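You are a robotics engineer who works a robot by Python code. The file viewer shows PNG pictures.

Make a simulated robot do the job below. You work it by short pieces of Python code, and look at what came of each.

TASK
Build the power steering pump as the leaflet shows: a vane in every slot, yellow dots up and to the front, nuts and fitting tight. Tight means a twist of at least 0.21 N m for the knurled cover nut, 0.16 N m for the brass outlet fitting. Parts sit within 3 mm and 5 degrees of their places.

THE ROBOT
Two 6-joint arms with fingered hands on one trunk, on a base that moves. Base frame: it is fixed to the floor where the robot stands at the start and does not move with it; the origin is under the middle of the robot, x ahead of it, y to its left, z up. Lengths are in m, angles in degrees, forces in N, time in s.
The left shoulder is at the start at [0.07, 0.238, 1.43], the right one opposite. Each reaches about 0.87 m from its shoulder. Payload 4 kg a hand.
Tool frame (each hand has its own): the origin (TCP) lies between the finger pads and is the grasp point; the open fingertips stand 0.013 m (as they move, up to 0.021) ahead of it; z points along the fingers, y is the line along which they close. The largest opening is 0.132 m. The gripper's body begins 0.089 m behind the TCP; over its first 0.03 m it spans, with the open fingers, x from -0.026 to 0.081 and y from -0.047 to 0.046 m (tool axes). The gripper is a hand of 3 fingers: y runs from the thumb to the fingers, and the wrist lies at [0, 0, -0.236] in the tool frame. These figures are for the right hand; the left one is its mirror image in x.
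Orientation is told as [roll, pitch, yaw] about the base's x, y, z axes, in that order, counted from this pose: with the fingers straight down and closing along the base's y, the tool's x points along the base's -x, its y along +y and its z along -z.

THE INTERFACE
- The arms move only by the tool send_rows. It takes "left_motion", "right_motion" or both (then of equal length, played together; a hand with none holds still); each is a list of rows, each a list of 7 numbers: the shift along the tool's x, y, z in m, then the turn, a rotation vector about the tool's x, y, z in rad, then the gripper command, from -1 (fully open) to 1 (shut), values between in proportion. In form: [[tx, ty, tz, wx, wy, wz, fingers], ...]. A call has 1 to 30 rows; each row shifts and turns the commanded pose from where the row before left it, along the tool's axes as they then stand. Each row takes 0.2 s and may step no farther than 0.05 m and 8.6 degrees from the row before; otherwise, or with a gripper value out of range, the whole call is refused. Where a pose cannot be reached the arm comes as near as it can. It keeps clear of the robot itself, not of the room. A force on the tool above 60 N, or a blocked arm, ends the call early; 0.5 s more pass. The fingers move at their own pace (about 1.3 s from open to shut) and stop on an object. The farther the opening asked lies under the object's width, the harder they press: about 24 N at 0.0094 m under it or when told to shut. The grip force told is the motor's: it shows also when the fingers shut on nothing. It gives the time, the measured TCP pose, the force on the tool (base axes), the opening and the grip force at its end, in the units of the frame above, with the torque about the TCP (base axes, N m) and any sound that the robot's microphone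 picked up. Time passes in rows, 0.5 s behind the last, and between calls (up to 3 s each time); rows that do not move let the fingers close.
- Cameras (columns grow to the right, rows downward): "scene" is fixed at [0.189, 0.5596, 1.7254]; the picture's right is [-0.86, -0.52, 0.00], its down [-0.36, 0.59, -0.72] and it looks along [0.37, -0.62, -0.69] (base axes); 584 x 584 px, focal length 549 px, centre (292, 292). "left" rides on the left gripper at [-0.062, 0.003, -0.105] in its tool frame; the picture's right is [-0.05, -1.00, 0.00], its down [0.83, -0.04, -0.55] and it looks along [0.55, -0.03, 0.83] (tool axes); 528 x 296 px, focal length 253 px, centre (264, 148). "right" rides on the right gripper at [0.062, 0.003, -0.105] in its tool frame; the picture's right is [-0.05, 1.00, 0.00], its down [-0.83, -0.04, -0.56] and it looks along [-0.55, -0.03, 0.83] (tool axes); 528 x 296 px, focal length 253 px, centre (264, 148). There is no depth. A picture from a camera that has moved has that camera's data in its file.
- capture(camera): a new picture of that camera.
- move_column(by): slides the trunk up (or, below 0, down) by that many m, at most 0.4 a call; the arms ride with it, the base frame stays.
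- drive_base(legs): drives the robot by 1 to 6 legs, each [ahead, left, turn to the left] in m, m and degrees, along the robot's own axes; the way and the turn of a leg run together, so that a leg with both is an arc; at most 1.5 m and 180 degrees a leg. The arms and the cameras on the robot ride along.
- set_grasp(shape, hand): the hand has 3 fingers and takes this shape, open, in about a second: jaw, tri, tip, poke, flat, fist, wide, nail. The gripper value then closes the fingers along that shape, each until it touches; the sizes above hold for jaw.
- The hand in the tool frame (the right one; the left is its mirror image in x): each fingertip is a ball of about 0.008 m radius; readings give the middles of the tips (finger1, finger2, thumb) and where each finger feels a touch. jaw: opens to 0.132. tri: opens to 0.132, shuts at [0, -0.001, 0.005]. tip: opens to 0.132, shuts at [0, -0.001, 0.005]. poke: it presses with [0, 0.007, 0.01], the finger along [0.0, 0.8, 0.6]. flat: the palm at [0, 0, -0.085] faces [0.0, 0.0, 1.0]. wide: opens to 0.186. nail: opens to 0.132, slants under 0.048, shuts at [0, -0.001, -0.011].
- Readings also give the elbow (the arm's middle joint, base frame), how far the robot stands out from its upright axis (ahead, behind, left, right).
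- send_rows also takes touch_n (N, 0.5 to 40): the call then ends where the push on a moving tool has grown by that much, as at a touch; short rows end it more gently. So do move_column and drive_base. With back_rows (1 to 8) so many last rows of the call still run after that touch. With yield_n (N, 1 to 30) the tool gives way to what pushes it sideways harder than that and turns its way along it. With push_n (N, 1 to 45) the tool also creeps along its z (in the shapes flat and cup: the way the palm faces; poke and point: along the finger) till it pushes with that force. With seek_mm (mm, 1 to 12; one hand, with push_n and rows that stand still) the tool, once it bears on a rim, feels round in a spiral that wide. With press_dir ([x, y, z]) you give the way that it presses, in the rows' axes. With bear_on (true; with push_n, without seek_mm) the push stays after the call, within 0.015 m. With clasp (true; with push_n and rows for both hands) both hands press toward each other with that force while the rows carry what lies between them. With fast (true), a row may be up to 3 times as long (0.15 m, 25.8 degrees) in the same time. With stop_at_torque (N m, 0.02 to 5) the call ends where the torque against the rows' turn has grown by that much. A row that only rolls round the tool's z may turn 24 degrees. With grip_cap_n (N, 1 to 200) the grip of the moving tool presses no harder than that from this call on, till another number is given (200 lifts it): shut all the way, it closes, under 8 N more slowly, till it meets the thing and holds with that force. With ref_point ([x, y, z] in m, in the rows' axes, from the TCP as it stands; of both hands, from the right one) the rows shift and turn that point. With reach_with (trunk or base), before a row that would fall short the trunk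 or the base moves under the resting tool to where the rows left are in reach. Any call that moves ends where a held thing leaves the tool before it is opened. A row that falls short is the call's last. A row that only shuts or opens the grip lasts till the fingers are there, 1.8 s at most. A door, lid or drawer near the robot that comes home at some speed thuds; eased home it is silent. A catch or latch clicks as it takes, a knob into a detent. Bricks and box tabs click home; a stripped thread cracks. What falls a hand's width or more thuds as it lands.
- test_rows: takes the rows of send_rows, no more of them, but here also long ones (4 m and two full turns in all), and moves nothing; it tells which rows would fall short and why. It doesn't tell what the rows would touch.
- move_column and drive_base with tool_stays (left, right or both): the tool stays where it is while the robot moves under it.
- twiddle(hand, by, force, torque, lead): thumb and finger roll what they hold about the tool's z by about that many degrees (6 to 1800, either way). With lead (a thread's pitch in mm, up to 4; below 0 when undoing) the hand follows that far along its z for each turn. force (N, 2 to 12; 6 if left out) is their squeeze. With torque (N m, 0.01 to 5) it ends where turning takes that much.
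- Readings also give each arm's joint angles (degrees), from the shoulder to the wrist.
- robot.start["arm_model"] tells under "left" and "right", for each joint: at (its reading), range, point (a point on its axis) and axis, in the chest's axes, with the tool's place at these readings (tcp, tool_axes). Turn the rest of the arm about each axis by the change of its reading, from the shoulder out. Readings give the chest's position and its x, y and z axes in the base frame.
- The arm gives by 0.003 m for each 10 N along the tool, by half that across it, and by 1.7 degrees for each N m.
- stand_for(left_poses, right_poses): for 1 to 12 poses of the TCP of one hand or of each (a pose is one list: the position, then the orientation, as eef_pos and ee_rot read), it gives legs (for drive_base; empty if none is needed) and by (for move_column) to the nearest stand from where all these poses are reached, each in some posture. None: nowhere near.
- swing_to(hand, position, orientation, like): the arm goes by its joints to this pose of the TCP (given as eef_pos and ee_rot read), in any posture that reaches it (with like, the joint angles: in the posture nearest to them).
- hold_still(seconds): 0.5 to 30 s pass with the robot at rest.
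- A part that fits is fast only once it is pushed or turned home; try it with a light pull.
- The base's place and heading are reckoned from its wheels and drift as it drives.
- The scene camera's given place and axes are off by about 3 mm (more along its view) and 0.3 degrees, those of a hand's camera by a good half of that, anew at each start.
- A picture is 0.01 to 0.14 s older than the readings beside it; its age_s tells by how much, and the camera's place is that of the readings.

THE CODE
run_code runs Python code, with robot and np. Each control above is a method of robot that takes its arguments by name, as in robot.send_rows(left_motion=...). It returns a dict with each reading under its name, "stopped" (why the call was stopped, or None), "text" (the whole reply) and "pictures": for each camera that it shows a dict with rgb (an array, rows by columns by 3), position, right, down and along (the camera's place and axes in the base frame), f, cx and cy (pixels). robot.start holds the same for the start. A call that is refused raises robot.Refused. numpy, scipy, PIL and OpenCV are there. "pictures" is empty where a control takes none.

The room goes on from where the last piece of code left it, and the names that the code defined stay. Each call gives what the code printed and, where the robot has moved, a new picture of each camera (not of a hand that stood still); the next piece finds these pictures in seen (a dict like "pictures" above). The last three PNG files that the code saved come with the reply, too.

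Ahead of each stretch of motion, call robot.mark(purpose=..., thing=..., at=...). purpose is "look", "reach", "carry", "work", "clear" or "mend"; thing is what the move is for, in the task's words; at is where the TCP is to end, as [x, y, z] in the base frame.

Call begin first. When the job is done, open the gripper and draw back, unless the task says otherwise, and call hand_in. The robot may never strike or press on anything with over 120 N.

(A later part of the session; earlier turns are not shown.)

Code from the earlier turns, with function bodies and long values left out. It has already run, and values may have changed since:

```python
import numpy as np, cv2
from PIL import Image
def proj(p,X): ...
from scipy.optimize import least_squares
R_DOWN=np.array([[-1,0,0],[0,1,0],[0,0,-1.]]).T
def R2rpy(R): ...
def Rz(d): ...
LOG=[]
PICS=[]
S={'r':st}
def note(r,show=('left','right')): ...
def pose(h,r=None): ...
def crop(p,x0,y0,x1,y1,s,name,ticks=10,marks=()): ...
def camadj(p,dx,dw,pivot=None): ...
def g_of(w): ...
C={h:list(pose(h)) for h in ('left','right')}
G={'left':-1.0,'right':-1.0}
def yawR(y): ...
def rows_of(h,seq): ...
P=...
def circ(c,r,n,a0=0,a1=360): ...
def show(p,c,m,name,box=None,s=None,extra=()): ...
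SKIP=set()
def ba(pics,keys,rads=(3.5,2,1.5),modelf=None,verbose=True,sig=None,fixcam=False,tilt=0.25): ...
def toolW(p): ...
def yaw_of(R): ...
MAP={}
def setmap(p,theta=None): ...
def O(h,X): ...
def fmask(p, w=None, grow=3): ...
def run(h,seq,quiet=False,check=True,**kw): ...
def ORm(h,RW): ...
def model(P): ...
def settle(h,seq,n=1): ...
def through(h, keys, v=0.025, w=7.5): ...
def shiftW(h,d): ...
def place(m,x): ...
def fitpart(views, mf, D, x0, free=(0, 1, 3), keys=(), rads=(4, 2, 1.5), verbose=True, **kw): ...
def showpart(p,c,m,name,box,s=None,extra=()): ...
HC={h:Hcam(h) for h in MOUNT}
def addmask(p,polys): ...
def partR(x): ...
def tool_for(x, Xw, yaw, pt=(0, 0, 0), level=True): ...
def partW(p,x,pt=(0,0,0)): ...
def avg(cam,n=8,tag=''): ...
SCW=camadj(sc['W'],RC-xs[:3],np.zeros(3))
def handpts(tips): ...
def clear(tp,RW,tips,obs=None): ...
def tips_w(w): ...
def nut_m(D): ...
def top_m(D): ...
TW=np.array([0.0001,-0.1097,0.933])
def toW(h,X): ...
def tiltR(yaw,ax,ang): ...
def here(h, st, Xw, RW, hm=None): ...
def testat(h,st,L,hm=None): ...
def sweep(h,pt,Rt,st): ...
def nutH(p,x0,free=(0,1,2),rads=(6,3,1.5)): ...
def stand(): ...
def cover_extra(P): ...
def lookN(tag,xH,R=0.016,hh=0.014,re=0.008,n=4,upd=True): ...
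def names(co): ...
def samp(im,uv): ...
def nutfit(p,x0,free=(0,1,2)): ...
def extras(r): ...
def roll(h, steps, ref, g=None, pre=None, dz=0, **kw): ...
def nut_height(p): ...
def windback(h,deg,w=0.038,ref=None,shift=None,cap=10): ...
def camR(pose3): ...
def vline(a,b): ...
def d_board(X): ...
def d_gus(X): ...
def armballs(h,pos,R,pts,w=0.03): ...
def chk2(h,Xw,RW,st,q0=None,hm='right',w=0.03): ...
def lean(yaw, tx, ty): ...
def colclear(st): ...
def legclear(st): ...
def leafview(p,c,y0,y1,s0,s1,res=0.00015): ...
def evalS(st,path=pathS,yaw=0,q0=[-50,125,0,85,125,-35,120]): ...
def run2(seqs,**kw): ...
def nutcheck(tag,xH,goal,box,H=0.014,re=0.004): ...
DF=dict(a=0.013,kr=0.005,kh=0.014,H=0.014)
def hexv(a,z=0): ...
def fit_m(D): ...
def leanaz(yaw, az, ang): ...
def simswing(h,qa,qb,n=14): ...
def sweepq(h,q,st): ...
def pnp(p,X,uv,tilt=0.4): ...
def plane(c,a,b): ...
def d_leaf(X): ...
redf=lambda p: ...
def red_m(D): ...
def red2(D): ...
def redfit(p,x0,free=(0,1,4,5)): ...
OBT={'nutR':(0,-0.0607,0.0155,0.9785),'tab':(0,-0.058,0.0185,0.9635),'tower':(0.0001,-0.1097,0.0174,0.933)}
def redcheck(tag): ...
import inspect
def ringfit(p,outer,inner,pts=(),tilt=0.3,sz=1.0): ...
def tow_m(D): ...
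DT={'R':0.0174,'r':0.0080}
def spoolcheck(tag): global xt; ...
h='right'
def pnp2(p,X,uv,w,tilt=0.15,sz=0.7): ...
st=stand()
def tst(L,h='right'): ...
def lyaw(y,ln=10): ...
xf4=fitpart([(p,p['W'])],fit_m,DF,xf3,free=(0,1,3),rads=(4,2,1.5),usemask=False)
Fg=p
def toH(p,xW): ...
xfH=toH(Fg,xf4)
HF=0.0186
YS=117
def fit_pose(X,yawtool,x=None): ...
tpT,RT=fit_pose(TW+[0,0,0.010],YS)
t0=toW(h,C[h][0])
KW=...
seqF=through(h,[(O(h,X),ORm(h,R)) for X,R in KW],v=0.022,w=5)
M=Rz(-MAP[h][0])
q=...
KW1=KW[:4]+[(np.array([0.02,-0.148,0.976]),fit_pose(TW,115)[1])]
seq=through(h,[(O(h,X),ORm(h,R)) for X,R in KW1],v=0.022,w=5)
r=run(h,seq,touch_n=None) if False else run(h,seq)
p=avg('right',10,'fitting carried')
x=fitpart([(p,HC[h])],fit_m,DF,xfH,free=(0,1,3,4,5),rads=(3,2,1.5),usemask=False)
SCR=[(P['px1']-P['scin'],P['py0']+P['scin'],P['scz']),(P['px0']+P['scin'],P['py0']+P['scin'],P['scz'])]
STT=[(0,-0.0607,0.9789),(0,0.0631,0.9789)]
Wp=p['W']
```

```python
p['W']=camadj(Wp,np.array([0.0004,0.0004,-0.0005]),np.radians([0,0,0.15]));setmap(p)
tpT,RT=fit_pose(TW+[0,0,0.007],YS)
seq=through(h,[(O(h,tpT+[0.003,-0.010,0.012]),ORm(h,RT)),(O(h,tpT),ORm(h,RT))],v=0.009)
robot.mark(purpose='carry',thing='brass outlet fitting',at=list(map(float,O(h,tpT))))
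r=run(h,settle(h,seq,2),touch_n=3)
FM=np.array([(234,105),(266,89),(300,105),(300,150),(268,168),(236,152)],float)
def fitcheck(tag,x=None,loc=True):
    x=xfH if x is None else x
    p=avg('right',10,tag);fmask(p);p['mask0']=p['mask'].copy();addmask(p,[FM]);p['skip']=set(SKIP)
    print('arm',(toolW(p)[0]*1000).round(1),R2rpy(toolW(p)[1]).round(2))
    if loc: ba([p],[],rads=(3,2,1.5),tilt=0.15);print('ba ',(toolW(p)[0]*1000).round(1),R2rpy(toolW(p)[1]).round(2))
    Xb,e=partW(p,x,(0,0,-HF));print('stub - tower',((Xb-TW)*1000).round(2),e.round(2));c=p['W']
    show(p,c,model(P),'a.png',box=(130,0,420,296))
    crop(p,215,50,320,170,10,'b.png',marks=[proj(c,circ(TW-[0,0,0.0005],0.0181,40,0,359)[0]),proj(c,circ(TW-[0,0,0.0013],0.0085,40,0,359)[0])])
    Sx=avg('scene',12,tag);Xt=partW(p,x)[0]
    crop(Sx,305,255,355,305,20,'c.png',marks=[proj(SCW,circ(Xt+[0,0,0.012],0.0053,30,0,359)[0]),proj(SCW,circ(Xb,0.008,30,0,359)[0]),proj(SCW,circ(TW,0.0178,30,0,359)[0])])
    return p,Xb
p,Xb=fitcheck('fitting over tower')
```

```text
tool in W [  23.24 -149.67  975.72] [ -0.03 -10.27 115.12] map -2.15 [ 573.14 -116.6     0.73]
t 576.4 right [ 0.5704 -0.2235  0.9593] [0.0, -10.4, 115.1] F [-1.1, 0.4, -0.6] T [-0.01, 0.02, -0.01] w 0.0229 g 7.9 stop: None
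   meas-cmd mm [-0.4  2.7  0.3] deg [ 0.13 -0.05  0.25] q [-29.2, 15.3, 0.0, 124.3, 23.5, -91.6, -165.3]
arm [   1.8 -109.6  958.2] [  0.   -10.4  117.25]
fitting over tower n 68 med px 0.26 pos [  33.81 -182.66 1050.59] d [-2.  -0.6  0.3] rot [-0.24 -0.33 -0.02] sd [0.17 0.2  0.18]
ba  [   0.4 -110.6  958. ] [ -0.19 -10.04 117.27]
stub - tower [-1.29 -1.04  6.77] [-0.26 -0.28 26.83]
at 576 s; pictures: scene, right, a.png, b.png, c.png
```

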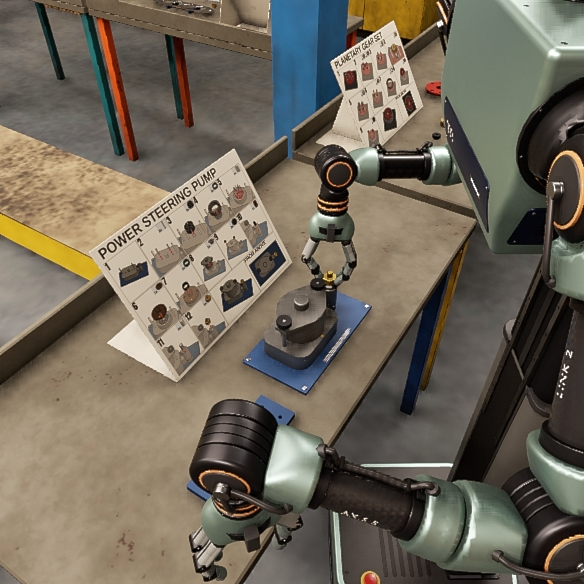

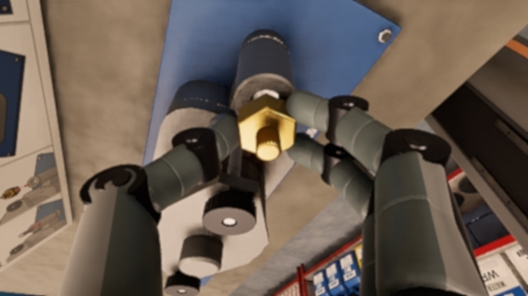

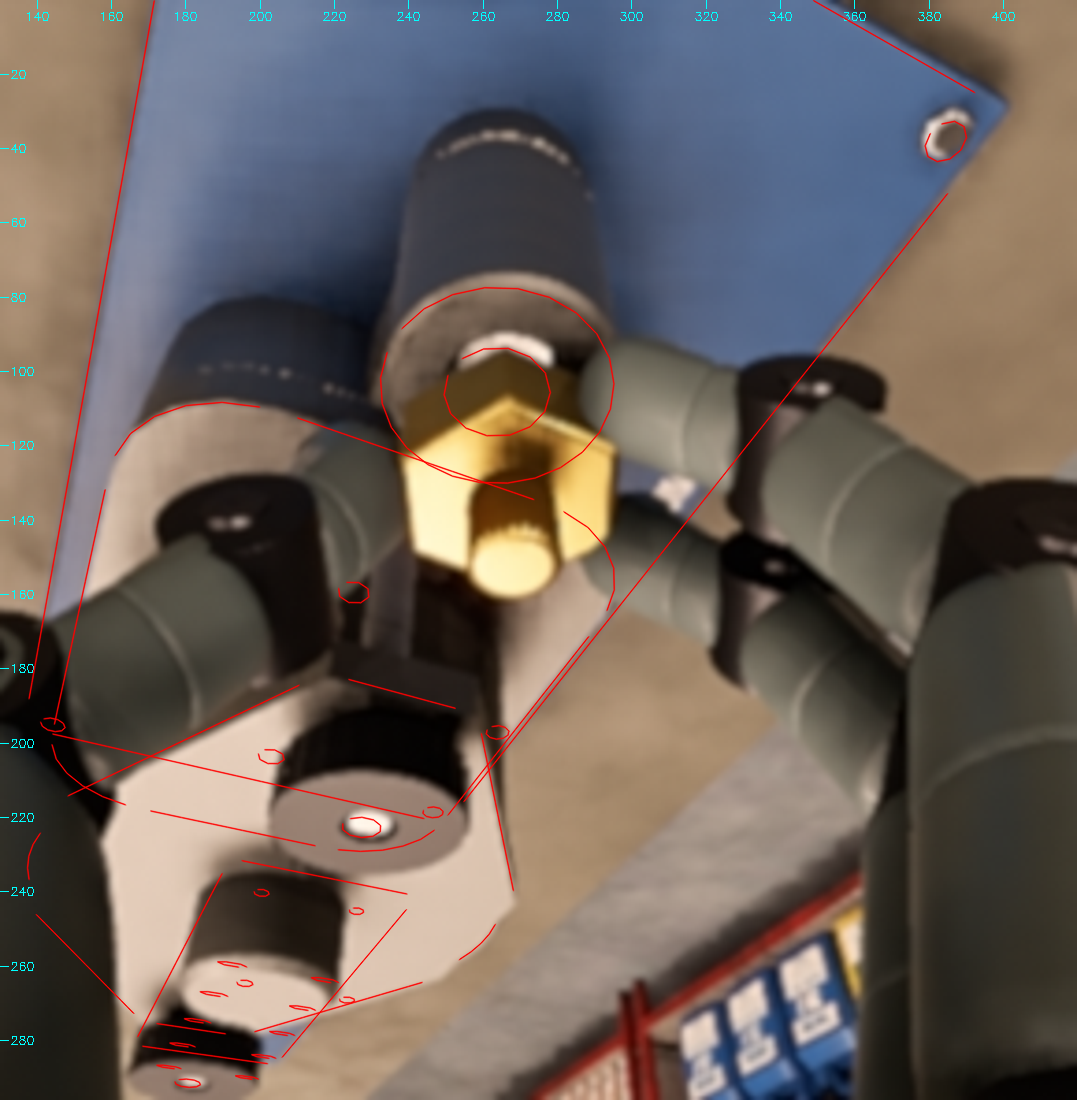

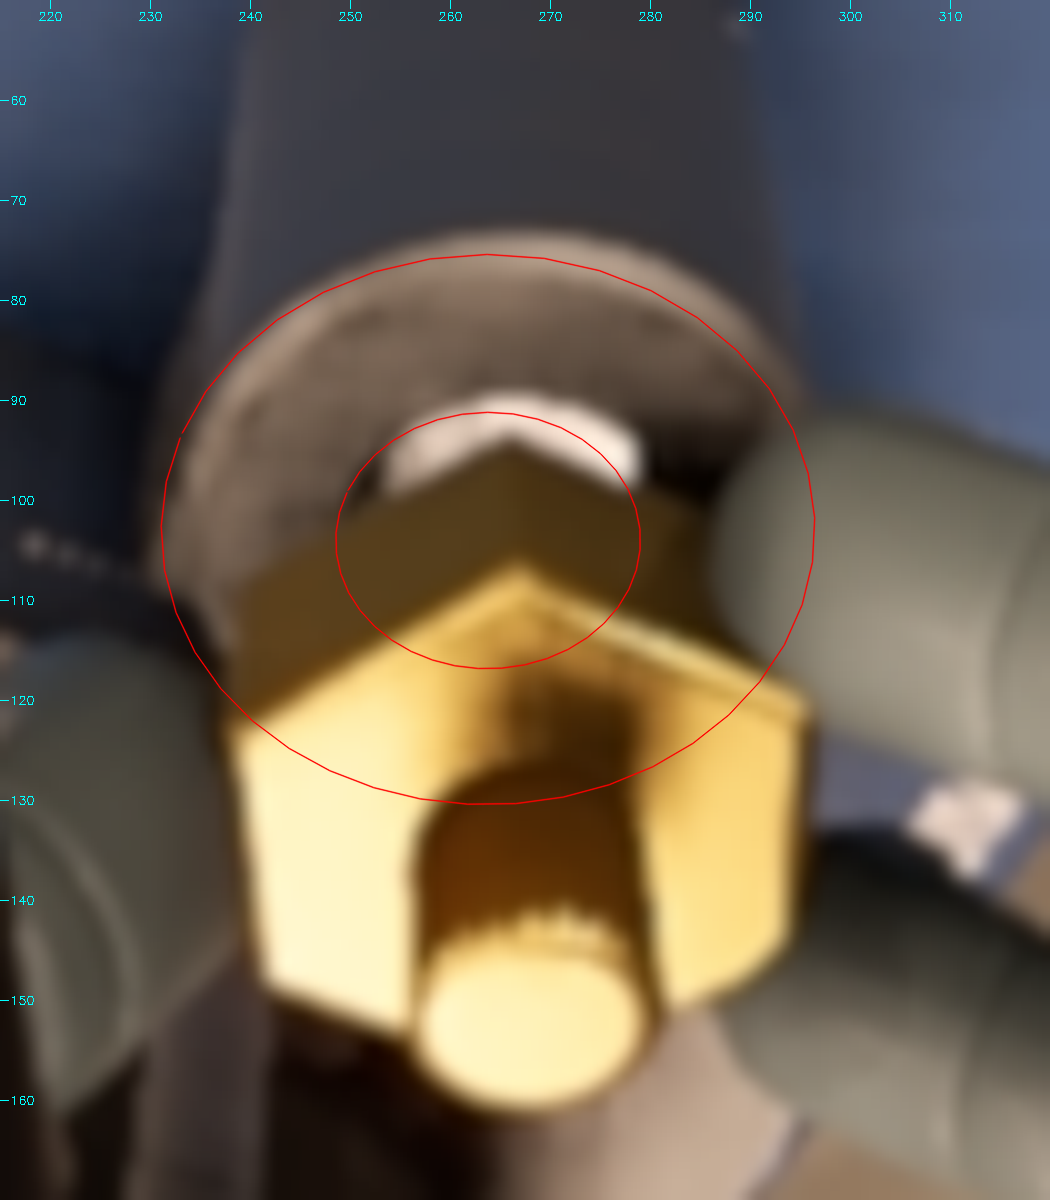

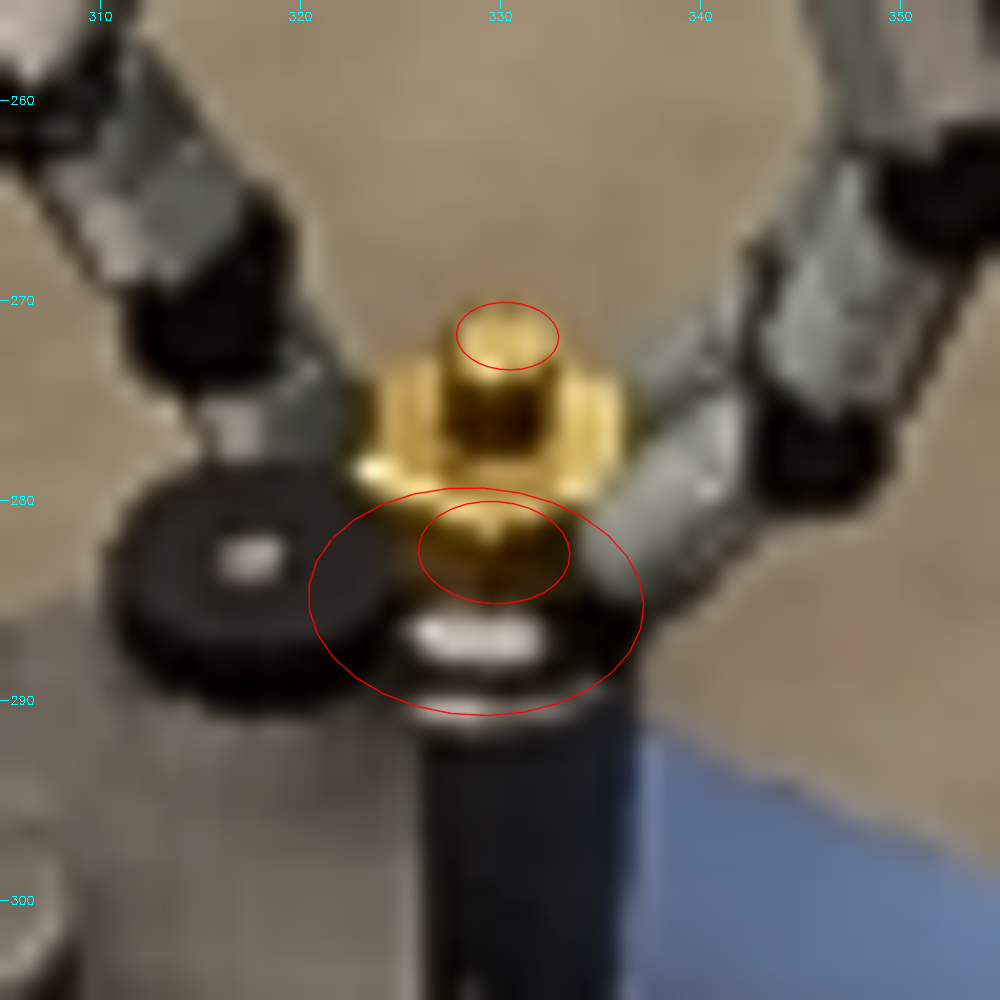

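```python
def towfit(p,x0=None,keys=()):
    D=dict(DT);xt=fitpart([(p,p['W'])],tow_m,D,list(TW+[-0.0006,-0.0014,0]) if x0 is None else x0,free=(0,1),keys=keys,rads=(3,2,1.5));return xt
def tow_m2(D): return {'o':(*circ((0,0,-0.0005),D['R'],72),-1,(0.7,0.3,0))}
xt=fitpart([(p,p['W'])],tow_m2,dict(DT),list(TW+[-0.0006,-0.0014,0]),free=(0,1),rads=(3,2,1.5))
print('stub - tower',((Xb-xt[:3])*1000).round(2));c=p['W']
crop(p,215,50,320,170,10,'b.png',marks=[proj(c,circ(xt[:3]-[0,0,0.0005],0.0181,40,0,359)[0]),proj(c,circ(xt[:3]-[0,0,0.0],0.0085,40,0,359)[0]),proj(c,circ(xt[:3]-[0,0,0.0655],0.0181,40,0,359)[0])])
Fo=p
```

```text
part [  -0.58 -111.22  933.  ] [0. 0. 0.] n 26 med px 0.07 sd [0.04 0.04] {}
stub - tower [-0.61  0.48  6.77]
at 576 s; pictures: b.png
```

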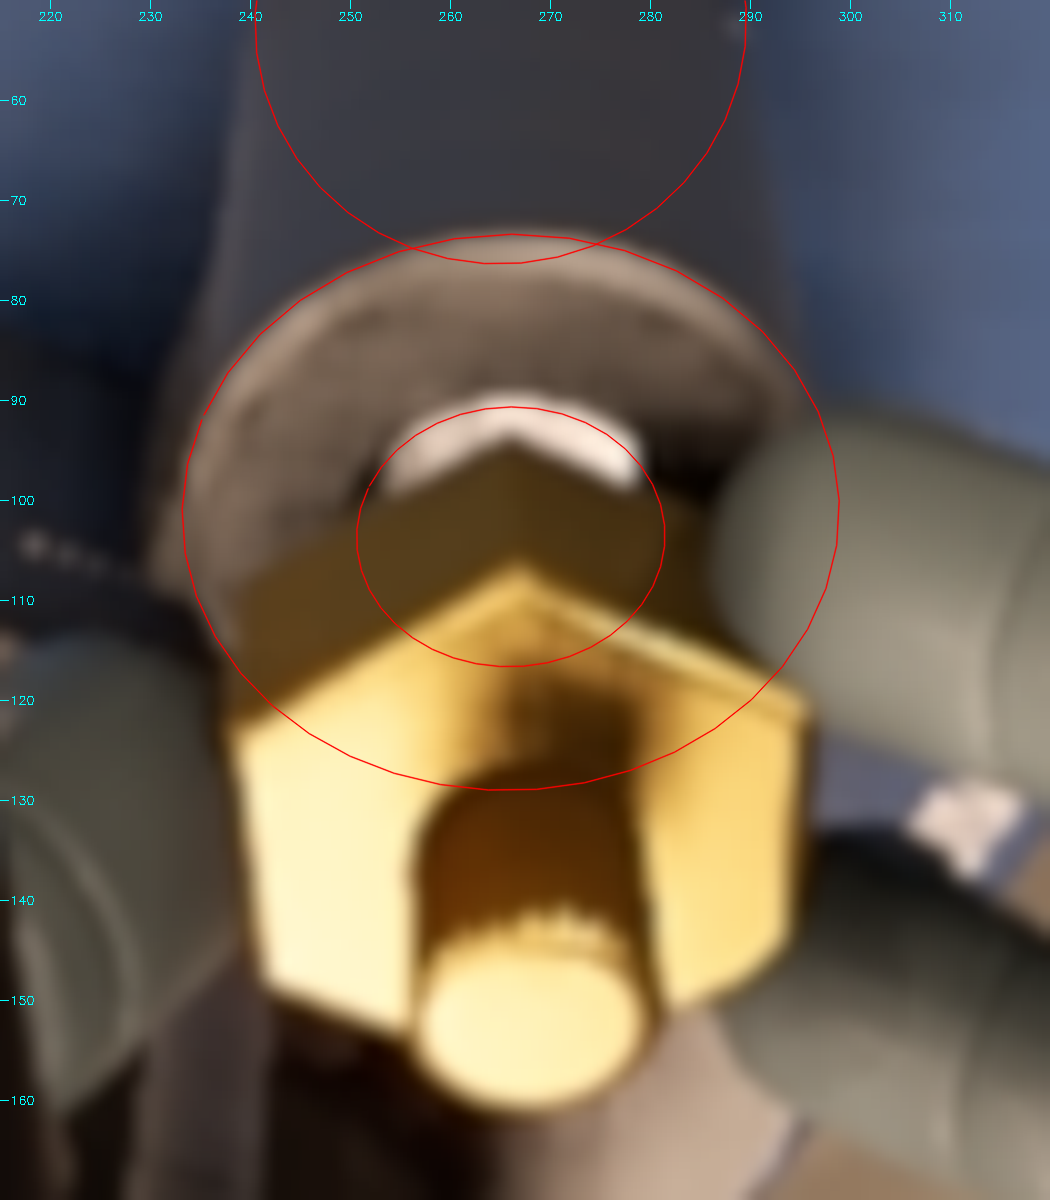

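```python
TWr=xt[:3].copy();setmap(p)
p1=shiftW(h,[0.0005,-0.0004,-0.004]);pt=shiftW(h,[0.0005,-0.0004,-0.0135])
robot.mark(purpose='carry',thing='brass outlet fitting',at=list(map(float,pt)))
seq=through(h,[(p1,C[h][1])],v=0.002);Cs=C[h][0].copy()
seq+=[(p1+(pt-p1)*k/10,C[h][1],G[h]) for k in range(1,11)]
r=run(h,seq,touch_n=2.0);print((pose(h)[0]-Cs)*1000,r['right_fingertips'],r.get('right_touch'))
def fitcheck(tag,x=None):
    x=xfH if x is None else x
    p=avg('right',10,tag);fmask(p);p['mask0']=p['mask'].copy();addmask(p,[FM])
    Xb,e=partW(p,x,(0,0,-HF));c=p['W']
    xt=fitpart([(p,c)],tow_m2,dict(DT),list(TWr),free=(0,1),rads=(3,2,1.5))
    print('stub - tower',((Xb-xt[:3])*1000).round(2),e.round(2))
    crop(p,215,55,320,170,10,'b.png',marks=[proj(c,circ(xt[:3]-[0,0,0.0005],0.0181,40,0,359)[0])]+[proj(HC[h],v[0]) for v in place(fit_m(DF),x).values()])
    Sx=avg('scene',12,tag);Xt=partW(p,x)[0]
    crop(Sx,305,255,355,305,20,'c.png',marks=[proj(SCW,circ(Xt+[0,0,0.012],0.0053,30,0,359)[0]),proj(SCW,circ(TW,0.0178,30,0,359)[0])])
    return p,Xb
p,Xb=fitcheck('fitting set')
```

```text
tool in W [   0.42 -110.6   958.01] [ -0.19 -10.04 117.27] map -2.44 [ 575.14 -115.67    0.95]
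t 578.7 right [ 0.5713 -0.2251  0.9525] [0.1, -10.3, 115.1] F [-0.2, 0.6, -3.8] T [-0.01, -0.03, 0.02] w 0.0226 g 7.9 stop: stopped in row 9 (right hand): the force on the tool changed by as much as was asked; the commanded pose now lies on the row's line, as far along as the tool got
   meas-cmd mm [-0.4  1.8  0.3] deg [ 0.   -0.    0.27] q [-29.1, 15.0, 0.0, 123.2, 23.1, -90.7, -165.9]
    ["stopped in row 9 (right hand): the force on the tool changed by as much as was asked; the commanded pose now lies on the row's line, as far along as the tool got"]
[ 0.4568  1.089  -6.4675] [[0.012, 0.0201, 0.0058], [-0.012, 0.0198, 0.0049], [0.0006, -0.0187, 0.004]] [[0.0069, 0.0146, 0.0058], [-0.0078, 0.0151, 0.0041], [0.0004, -0.0124, 0.0034]]
part [  -0.29 -111.54  933.  ] [0. 0. 0.] n 24 med px 0.09 sd [0.05 0.05] {}
stub - tower [-0.15  0.11  0.01] [-0.   -0.   27.15]
at 579 s; pictures: scene, right, b.png, c.png
```

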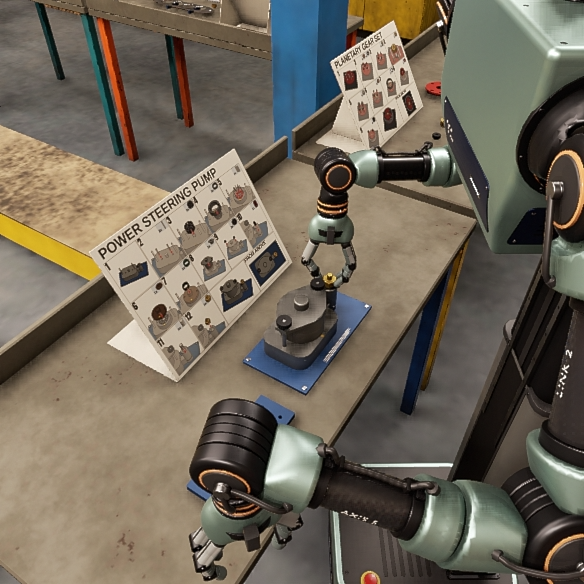

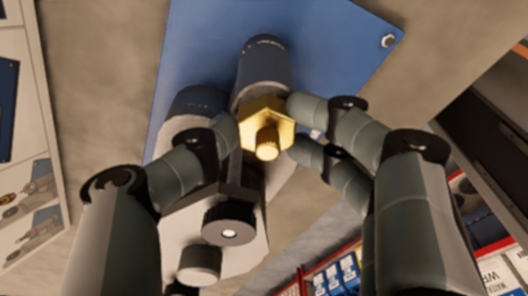

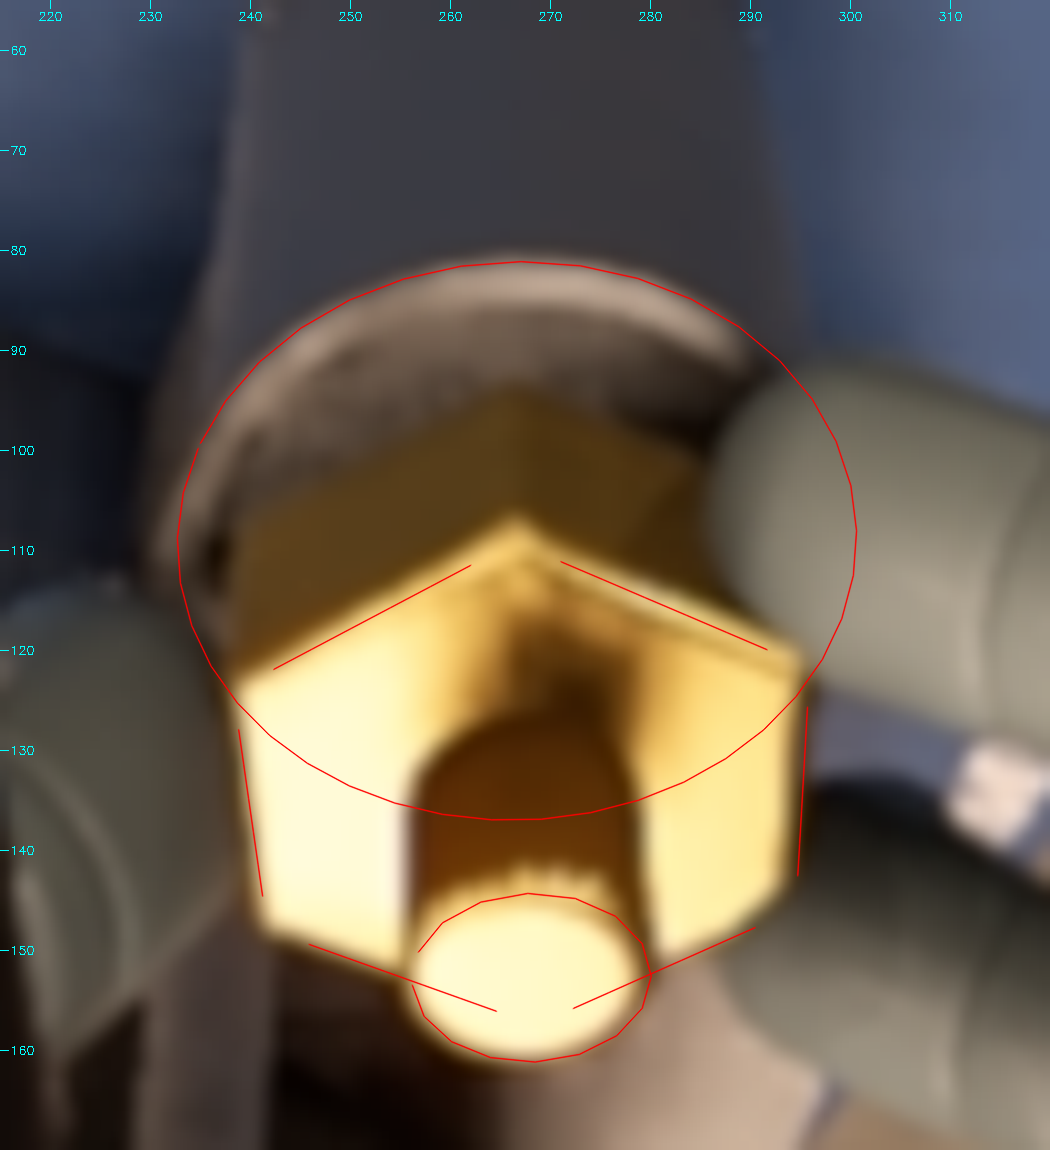

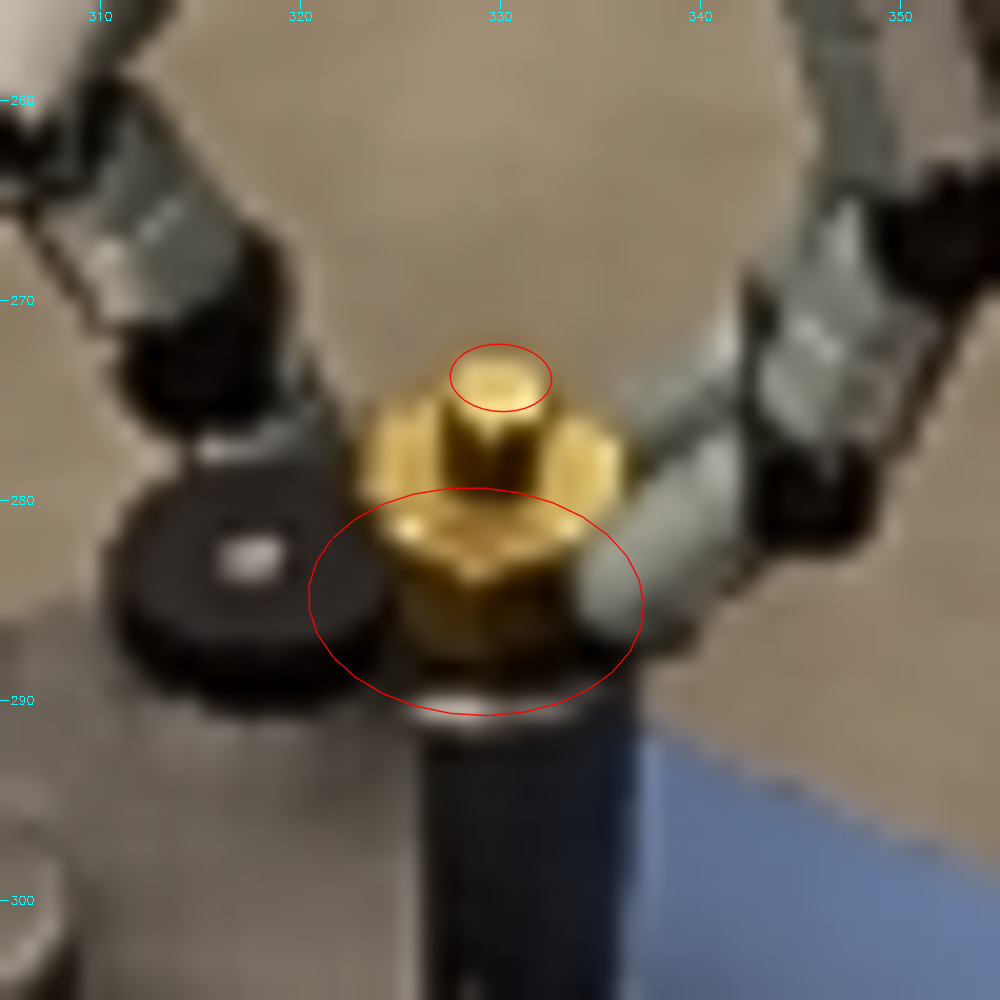

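```python
AX=O(h,partW(p,xfH)[0]);print(AX,C[h][0])
def about(pos,R,deg,dz=0):
    A=Rz(-deg);return AX+A@(pos-AX)+[0,0,dz],A@R
st_=[3,9,16,23,30,37,44,50,54]
seq=[(*about(C[h][0],C[h][1],a,-0.0006*min(1,a/9)-0.0015*a/360),G[h]) for a in st_]
robot.mark(purpose='work',thing='brass outlet fitting',at=list(map(float,seq[-1][0])))
r=run(h,seq,stop_at_torque=0.15);print(r['right_fingertips'],r.get('right_touch'))
p,Xb=fitcheck('fitting started')
```

```text
[ 0.57   -0.227   0.9526] [ 0.5717 -0.2269  0.9522]
t 581.0 right [ 0.5706 -0.2281  0.9528] [0.1, -10.2, 60.9] F [-0.8, -0.8, -1.1] T [-0.03, 0.02, 0.01] w 0.0223 g 7.5 stop: None
   meas-cmd mm [-0.4  0.2  1.4] deg [-0.09  0.05  0.07] q [-35.5, 9.5, 0.0, 127.1, 12.1, -82.0, -114.8]
[[0.0118, 0.0187, 0.0053], [-0.0122, 0.0195, 0.0051], [0.0006, -0.0187, 0.004]] [[0.0081, 0.0143, 0.005], [-0.0067, 0.0155, 0.0045], [-0.0005, -0.012, 0.0043]]
part [  -0.36 -111.84  933.  ] [0. 0. 0.] n 17 med px 0.10 sd [0.09 0.05] {}
stub - tower [-0.09  0.39 -0.81] [ -0.1   -0.   -27.05]
at 581 s; pictures: scene, right, b.png, c.png
```

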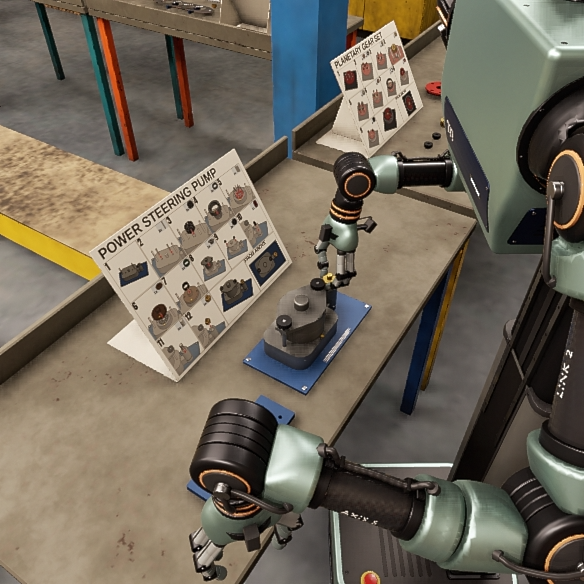

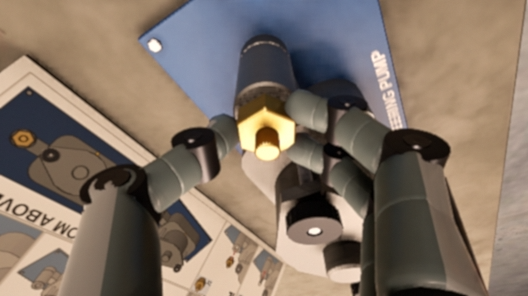

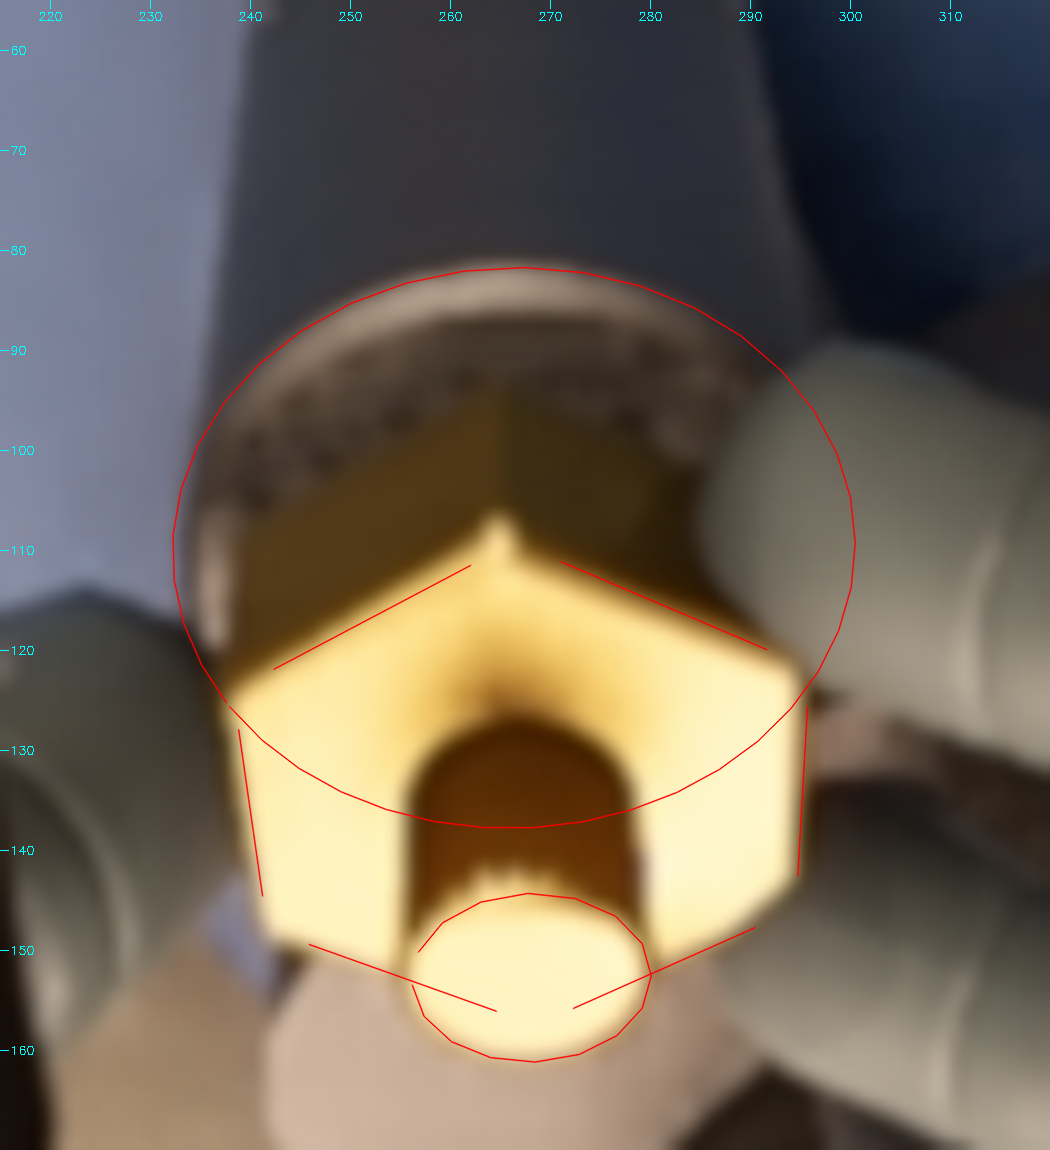

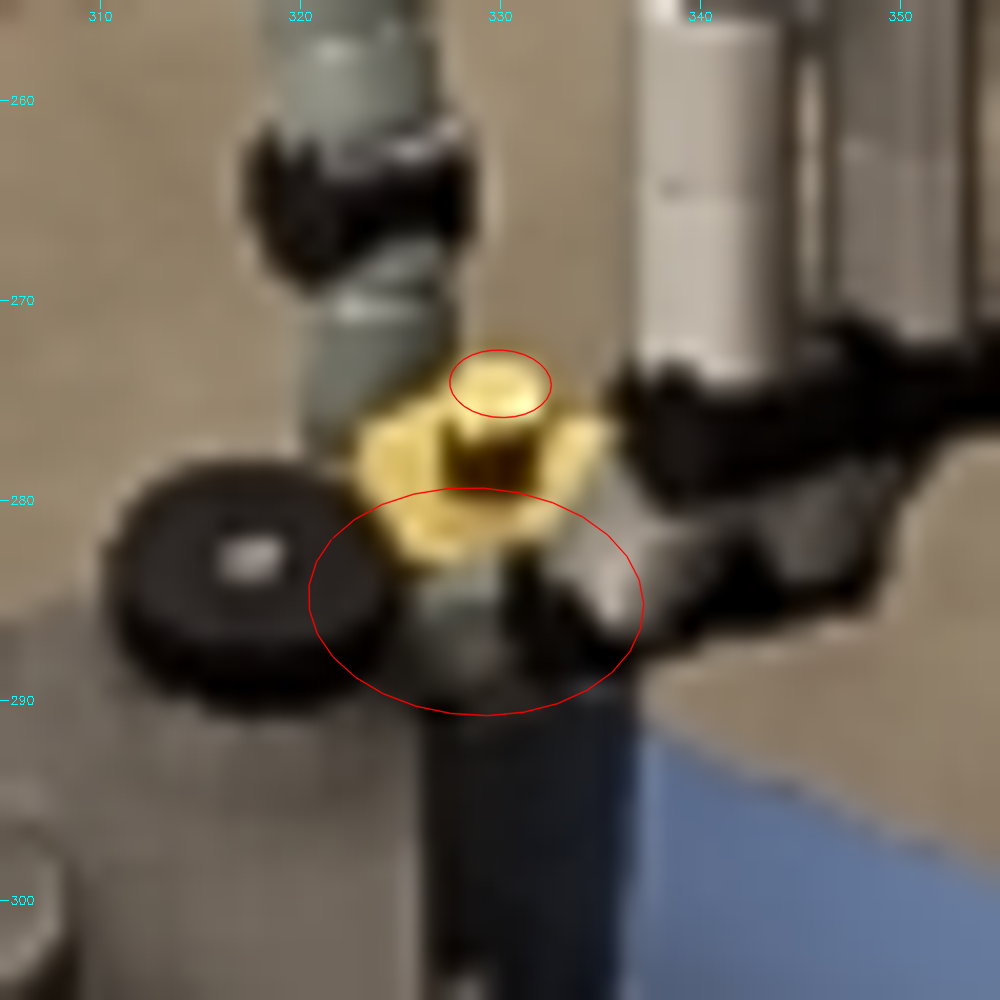

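```python
r=S['r'];print(r['time_s'],pose('right')[0],r['right_ee_rot'],r['right_grip_width'],G,C['right'][0],MAP['right'])
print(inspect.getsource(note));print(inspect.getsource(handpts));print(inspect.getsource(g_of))
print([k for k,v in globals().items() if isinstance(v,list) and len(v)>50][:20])
L=[(i,q.get('tag'),q['cam']) for i,q in enumerate(PICS) if q.get('cam')=='right'];print(L[:60])
```

```text
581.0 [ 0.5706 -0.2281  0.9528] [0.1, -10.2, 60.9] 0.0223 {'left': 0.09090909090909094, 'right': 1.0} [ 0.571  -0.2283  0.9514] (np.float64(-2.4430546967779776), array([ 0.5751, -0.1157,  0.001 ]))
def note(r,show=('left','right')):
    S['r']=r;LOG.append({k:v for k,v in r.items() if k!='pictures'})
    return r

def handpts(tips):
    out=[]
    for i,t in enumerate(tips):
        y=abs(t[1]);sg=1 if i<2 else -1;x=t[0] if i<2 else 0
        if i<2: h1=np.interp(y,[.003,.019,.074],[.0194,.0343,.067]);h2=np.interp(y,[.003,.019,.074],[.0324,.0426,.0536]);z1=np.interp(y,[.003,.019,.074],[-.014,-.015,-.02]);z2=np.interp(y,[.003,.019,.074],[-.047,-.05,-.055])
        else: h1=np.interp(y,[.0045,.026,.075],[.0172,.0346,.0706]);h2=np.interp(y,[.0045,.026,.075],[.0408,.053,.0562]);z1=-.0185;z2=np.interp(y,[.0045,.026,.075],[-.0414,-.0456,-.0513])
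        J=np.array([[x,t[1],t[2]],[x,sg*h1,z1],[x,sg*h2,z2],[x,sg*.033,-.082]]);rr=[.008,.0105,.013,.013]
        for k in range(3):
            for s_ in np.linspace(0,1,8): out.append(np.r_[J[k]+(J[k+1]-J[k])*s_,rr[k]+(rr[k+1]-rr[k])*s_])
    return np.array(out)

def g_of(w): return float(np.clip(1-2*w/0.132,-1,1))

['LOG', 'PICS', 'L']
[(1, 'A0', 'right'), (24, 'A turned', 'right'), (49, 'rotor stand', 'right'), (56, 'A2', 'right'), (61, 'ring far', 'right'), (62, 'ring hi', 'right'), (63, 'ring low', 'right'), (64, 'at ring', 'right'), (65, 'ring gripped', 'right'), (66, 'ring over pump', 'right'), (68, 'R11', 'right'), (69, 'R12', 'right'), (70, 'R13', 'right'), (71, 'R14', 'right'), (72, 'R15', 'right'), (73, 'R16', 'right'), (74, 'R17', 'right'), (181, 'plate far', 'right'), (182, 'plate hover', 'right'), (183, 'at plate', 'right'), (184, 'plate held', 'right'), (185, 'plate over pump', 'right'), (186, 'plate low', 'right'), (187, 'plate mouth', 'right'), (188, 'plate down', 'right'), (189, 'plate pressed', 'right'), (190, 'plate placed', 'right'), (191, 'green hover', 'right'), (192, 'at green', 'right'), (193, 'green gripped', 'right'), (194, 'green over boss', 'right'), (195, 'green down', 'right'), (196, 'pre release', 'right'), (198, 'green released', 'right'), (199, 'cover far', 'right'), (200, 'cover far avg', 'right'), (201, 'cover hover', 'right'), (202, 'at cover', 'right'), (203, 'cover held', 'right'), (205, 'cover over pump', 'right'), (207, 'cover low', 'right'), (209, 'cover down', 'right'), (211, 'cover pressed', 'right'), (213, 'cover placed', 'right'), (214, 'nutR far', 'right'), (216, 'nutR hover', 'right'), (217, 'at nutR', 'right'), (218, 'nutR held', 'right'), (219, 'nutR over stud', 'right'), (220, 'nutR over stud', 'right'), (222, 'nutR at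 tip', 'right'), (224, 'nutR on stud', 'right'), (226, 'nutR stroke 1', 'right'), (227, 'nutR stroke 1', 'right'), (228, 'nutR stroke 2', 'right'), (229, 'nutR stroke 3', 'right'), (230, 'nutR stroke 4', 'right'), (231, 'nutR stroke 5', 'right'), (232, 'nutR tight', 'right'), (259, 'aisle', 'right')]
at 581 s; pictures: none, as the robot has not moved
```

```python
seenk=set()
for l in LOG:
    for hh in ('left','right'):
        s=l.get(hh+'_shape')
        if s in('tip','nail','tri'):
            k=(hh,s,round(l[hh+'_grip_width']*300))
            if k not in seenk:
                seenk.add(k);print(hh,s,l['time_s'],l[hh+'_grip_width'],l[hh+'_gripper_force'],l[hh+'_fingertips'],l.get(hh+'_touch'))
print([(i,q.get('tag')) for i,q in enumerate(PICS[:50]) if q.get('cam')=='left'])
Image.fromarray(np.vstack([np.uint8(PICS[i]['rgb']) for i in (118,119)])).resize((1056,1184)).save('a.png')
```

```text
left tip 5.1 0.1319 0.0 [[-0.0117, 0.0732, 0.0051], [0.0119, 0.0736, 0.0045], [0.0, -0.075, 0.0038]] None
left tip 7.2 0.0306 7.2 [[-0.0122, 0.0194, 0.0049], [0.0112, 0.0191, 0.0045], [0.0007, -0.0262, 0.004]] None
left tip 8.5 0.018 0.1 [[-0.0114, 0.0132, 0.0041], [0.0122, 0.0128, 0.0041], [-0.0002, -0.0138, 0.0028]] None
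left tip 9.9 0.0 9.5 [[-0.012, 0.004, 0.0031], [0.012, 0.0068, 0.0049], [-0.0009, -0.0064, 0.0035]] [None, [0.0087, 0.002, 0.0047], [0.0029, -0.0029, 0.0037]]
left tip 40.6 0.0201 0.2 [[-0.0116, 0.0187, 0.0051], [0.0119, 0.0185, 0.0047], [0.0, -0.0193, 0.0037]] None
left nail 43.0 0.1317 0.1 [[-0.0126, 0.0716, 0.006], [0.0113, 0.0716, 0.006], [-0.0005, -0.0739, 0.0047]] None
left nail 46.2 0.0245 0.1 [[-0.013, 0.0197, -0.0111], [0.0122, 0.0195, -0.0108], [0.0006, -0.0217, -0.0124]] None
left nail 52.0 0.0107 0.5 [[-0.0115, 0.0131, -0.0116], [0.0119, 0.0128, -0.011], [0.0004, -0.0135, -0.0126]] None
left nail 53.1 0.0022 5.9 [[-0.0117, 0.0068, -0.0112], [0.0123, 0.0082, -0.0108], [0.0003, -0.01, -0.0127]] [[-0.0112, 0.0013, -0.0085], [0.012, 0.0026, -0.0082], [-0.0011, -0.0029, -0.0078]]
left nail 53.9 0.0012 5.1 [[-0.0123, 0.0078, -0.011], [0.0123, 0.0082, -0.0108], [0.0006, -0.0098, -0.0121]] [[-0.0108, 0.0019, -0.0054], [0.012, 0.0014, -0.0062], [-0.0002, -0.0025, -0.0059]]
left nail 66.2 0.0165 0.1 [[-0.0124, 0.0168, -0.0098], [0.012, 0.0175, -0.0099], [0.0002, -0.0186, -0.0121]] None
[(0, 'A0'), (3, 'dowel hover'), (4, 'dowel hover2'), (6, 'dowel at grip'), (7, 'dowel gripped'), (8, 'dowel lifted'), (10, 'dowel over left hole'), (12, 'dowel2 hover'), (13, 'dowel2 at grip'), (14, 'dowel2 at grip b'), (15, ''), (16, ''), (17, ''), (18, ''), (19, 'dowel2 lifted'), (21, 'dowel2 over right hole'), (22, 'short'), (23, 'after turn'), (25, 'dowel2 over right hole'), (26, 'dowel2 at mouth'), (27, 'dowel2 at mouth'), (28, 'dowel2 in'), (29, 'dowel2 pressed'), (30, 'dowel2 released'), (31, 'above dowel2'), (33, 'over fallen dowel'), (35, 'nails beside dowel'), (36, 'nails on plate'), (37, 'nails part closed'), (38, 'nails shut'), (39, ''), (40, ''), (41, 'level hand high'), (43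, 'level hand low'), (44, 'level hand mouth'), (45, 'level hand in'), (46, 'released'), (47, 'both dowels'), (48, 'rotor stand')]
at 581 s; pictures: a.png
```

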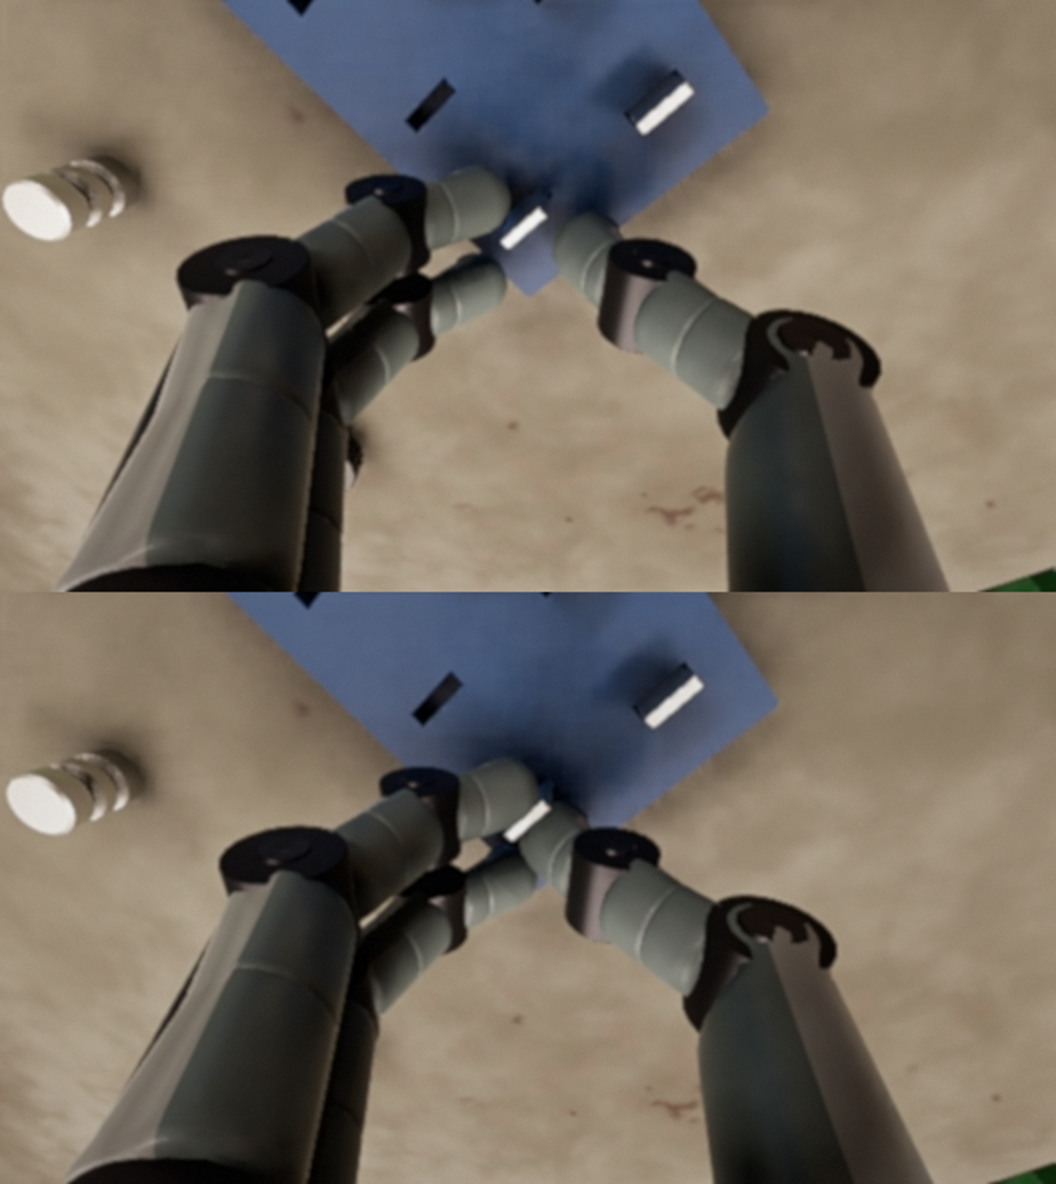

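```python
st=stand();q0=np.array(S['r']['right_joint angles'])
OB2={'nutR':(0,-0.0607,0.0155,0.9785),'tab':(0,-0.058,0.0185,0.9635)};TWr=np.array([-0.0004,-0.1116,0.933])
for z in (0.951,0.9462):
    print(z,[(y,min(min(clear(np.r_[TWr[:2],z]-yawR(y)@[0,0.0012,0],yawR(y),tips_w(w),OB2).values()) for w in (0.023,0.037)).item()) for y in (50,54,57,60,63,130,135,138,141,144)])
X=np.r_[TWr[:2],0.948]
for ah,lf,tn in [(0,0,0),(0,0.04,0),(0,0.06,0),(0,0.08,0),(-0.02,0.06,0),(-0.03,0,10),(-0.04,0,12),(-0.05,0,15),(-0.03,0.03,10),(0,0,10),(0,0,14)]:
    b=np.r_[st[:2],0]+Rz(st[2]+tn/2)@[ah,lf,0];s2=(b[0],b[1],st[2]+tn,st[3])
    q,e,mg,dl,db,dg=chk2('right',X,yawR(100),s2,q0=q0+[0,0,0,0,0,0,-40],w=0.036)
    print((ah,lf,tn),q.round(0),'j7 at 138:',round(q[6]-38),'mg',round(mg),'leaf',round(dl),'col',round(colclear(s2)),'leg',round(legclear(s2)))
# hex height from the last pictures
V=hexv(DF['a']);Rp=partR(xfH)
for d in (0,0.010,0.012,0.014):
    uv=proj(HC[h],xfH[:3]+(V[:6]-[0,0,d])@Rp.T);print(d,uv[uv[:,1].argmin()].round(1))
```

```text
0.951 [(50, 0.6), (54, 3.0), (57, 4.6), (60, 6.4), (63, 8.1), (130, 12.2), (135, 8.9), (138, 6.9), (141, 4.8), (144, 2.7)]
0.9462 [(50, 0.3), (54, 2.7), (57, 4.5), (60, 6.4), (63, 8.1), (130, 11.9), (135, 8.7), (138, 6.6), (141, 4.4), (144, 2.2)]
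(0, 0, 0) [ -28.    2.    0.  123.    2.  -95. -156.] j7 at 138: -194 mg 12 leaf 132 col 155 leg 228
(0, 0.04, 0) [ -28.   15.    0.  122.   13.  -93. -149.] j7 at 138: -187 mg 22 leaf 132 col 177 leg 265
(0, 0.06, 0) [ -29.   22.    0.  122.   19.  -91. -145.] j7 at 138: -183 mg 22 leaf 132 col 188 leg 256
(0, 0.08, 0) [ -30.   28.    0.  121.   24.  -88. -143.] j7 at 138: -181 mg 23 leaf 132 col 199 leg 249
(-0.02, 0.06, 0) [ -25.   20.    0.  119.   18.  -93. -147.] j7 at 138: -185 mg 22 leaf 132 col 205 leg 275
(-0.03, 0, 10) [ -32.   18.    0.  124.   15.  -91. -137.] j7 at 138: -175 mg 20 leaf 132 col 156 leg 207
(-0.04, 0, 12) [ -32.   21.    0.  124.   17.  -90. -133.] j7 at 138: -171 mg 20 leaf 132 col 159 leg 202
(-0.05, 0, 15) [ -34.   25.    0.  124.   21.  -88. -128.] j7 at 138: -166 mg 20 leaf 132 col 160 leg 194
(-0.03, 0.03, 10) [ -33.   28.    0.  123.   23.  -87. -132.] j7 at 138: -170 mg 21 leaf 132 col 175 leg 237
(0, 0, 10) [ -38.   18.    0.  127.   14.  -88. -136.] j7 at 138: -174 mg 17 leaf 132 col 133 leg 205
(0, 0, 14) [ -43.   25.    0.  129.   18.  -84. -127.] j7 at 138: -165 mg 15 leaf 132 col 124 leg 191
0 [266.5 109.2]
0.01 [266.1  96.7]
0.012 [266.   94.4]
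0.014 [266.   92.1]
at 581 s; pictures: none, as the robot has not moved
```

```python
REFF=np.array([0,0.0012,0])
def upr(yaw,z,c=None): 
    R=yawR(yaw);return O(h,np.r_[(TWr if c is None else c)[:2],z]-R@REFF),ORm(h,R)
pU,RU=upr(104,0.9515)
seq=[(C[h][0],C[h][1],g_of(0.044))]*2
Gs=G[h];G[h]=g_of(0.044);seq+=through(h,[(pU,RU)],v=0.01,w=8);G[h]=Gs
robot.mark(purpose='work',thing='brass outlet fitting',at=list(map(float,pU)))
r=run(h,seq)
p=avg('right',8,'fitting released');fmask(p)
xw=fitpart([(p,p['W'])],fit_m,DF,np.r_[TWr[:2],0.9508,-24],free=(0,1,3),rads=(5,3,2,1.5),usemask=False)
showpart(p,p['W'],place(fit_m(DF),xw),'a.png',(195,60,335,180),extra=[proj(p['W'],circ(TWr-[0,0,0.0005],0.0181,40,0,359)[0])])
Sx=avg('scene',12,'S fit rel');crop(Sx,305,255,355,305,20,'c.png')
```

```text
t 584.7 right [ 0.57   -0.2253  0.9531] [-0.3, 0.0, 101.6] F [-0.4, 0.4, 0.4] T [-0.01, 0.0, 0.0] w 0.0437 g 0.1 stop: None
   meas-cmd mm [-1.2  1.6  0.6] deg [ 0.06 -0.29  0.04] q [-28.2, 0.7, 0.0, 124.4, 0.6, -95.8, -160.5]
part [   0.15 -112.06  950.8 ] [-25.37   0.     0.  ] n 51 med px 0.36 sd [0.04 0.04 0.47] {}
at 585 s; pictures: scene, right, a.png, c.png
```

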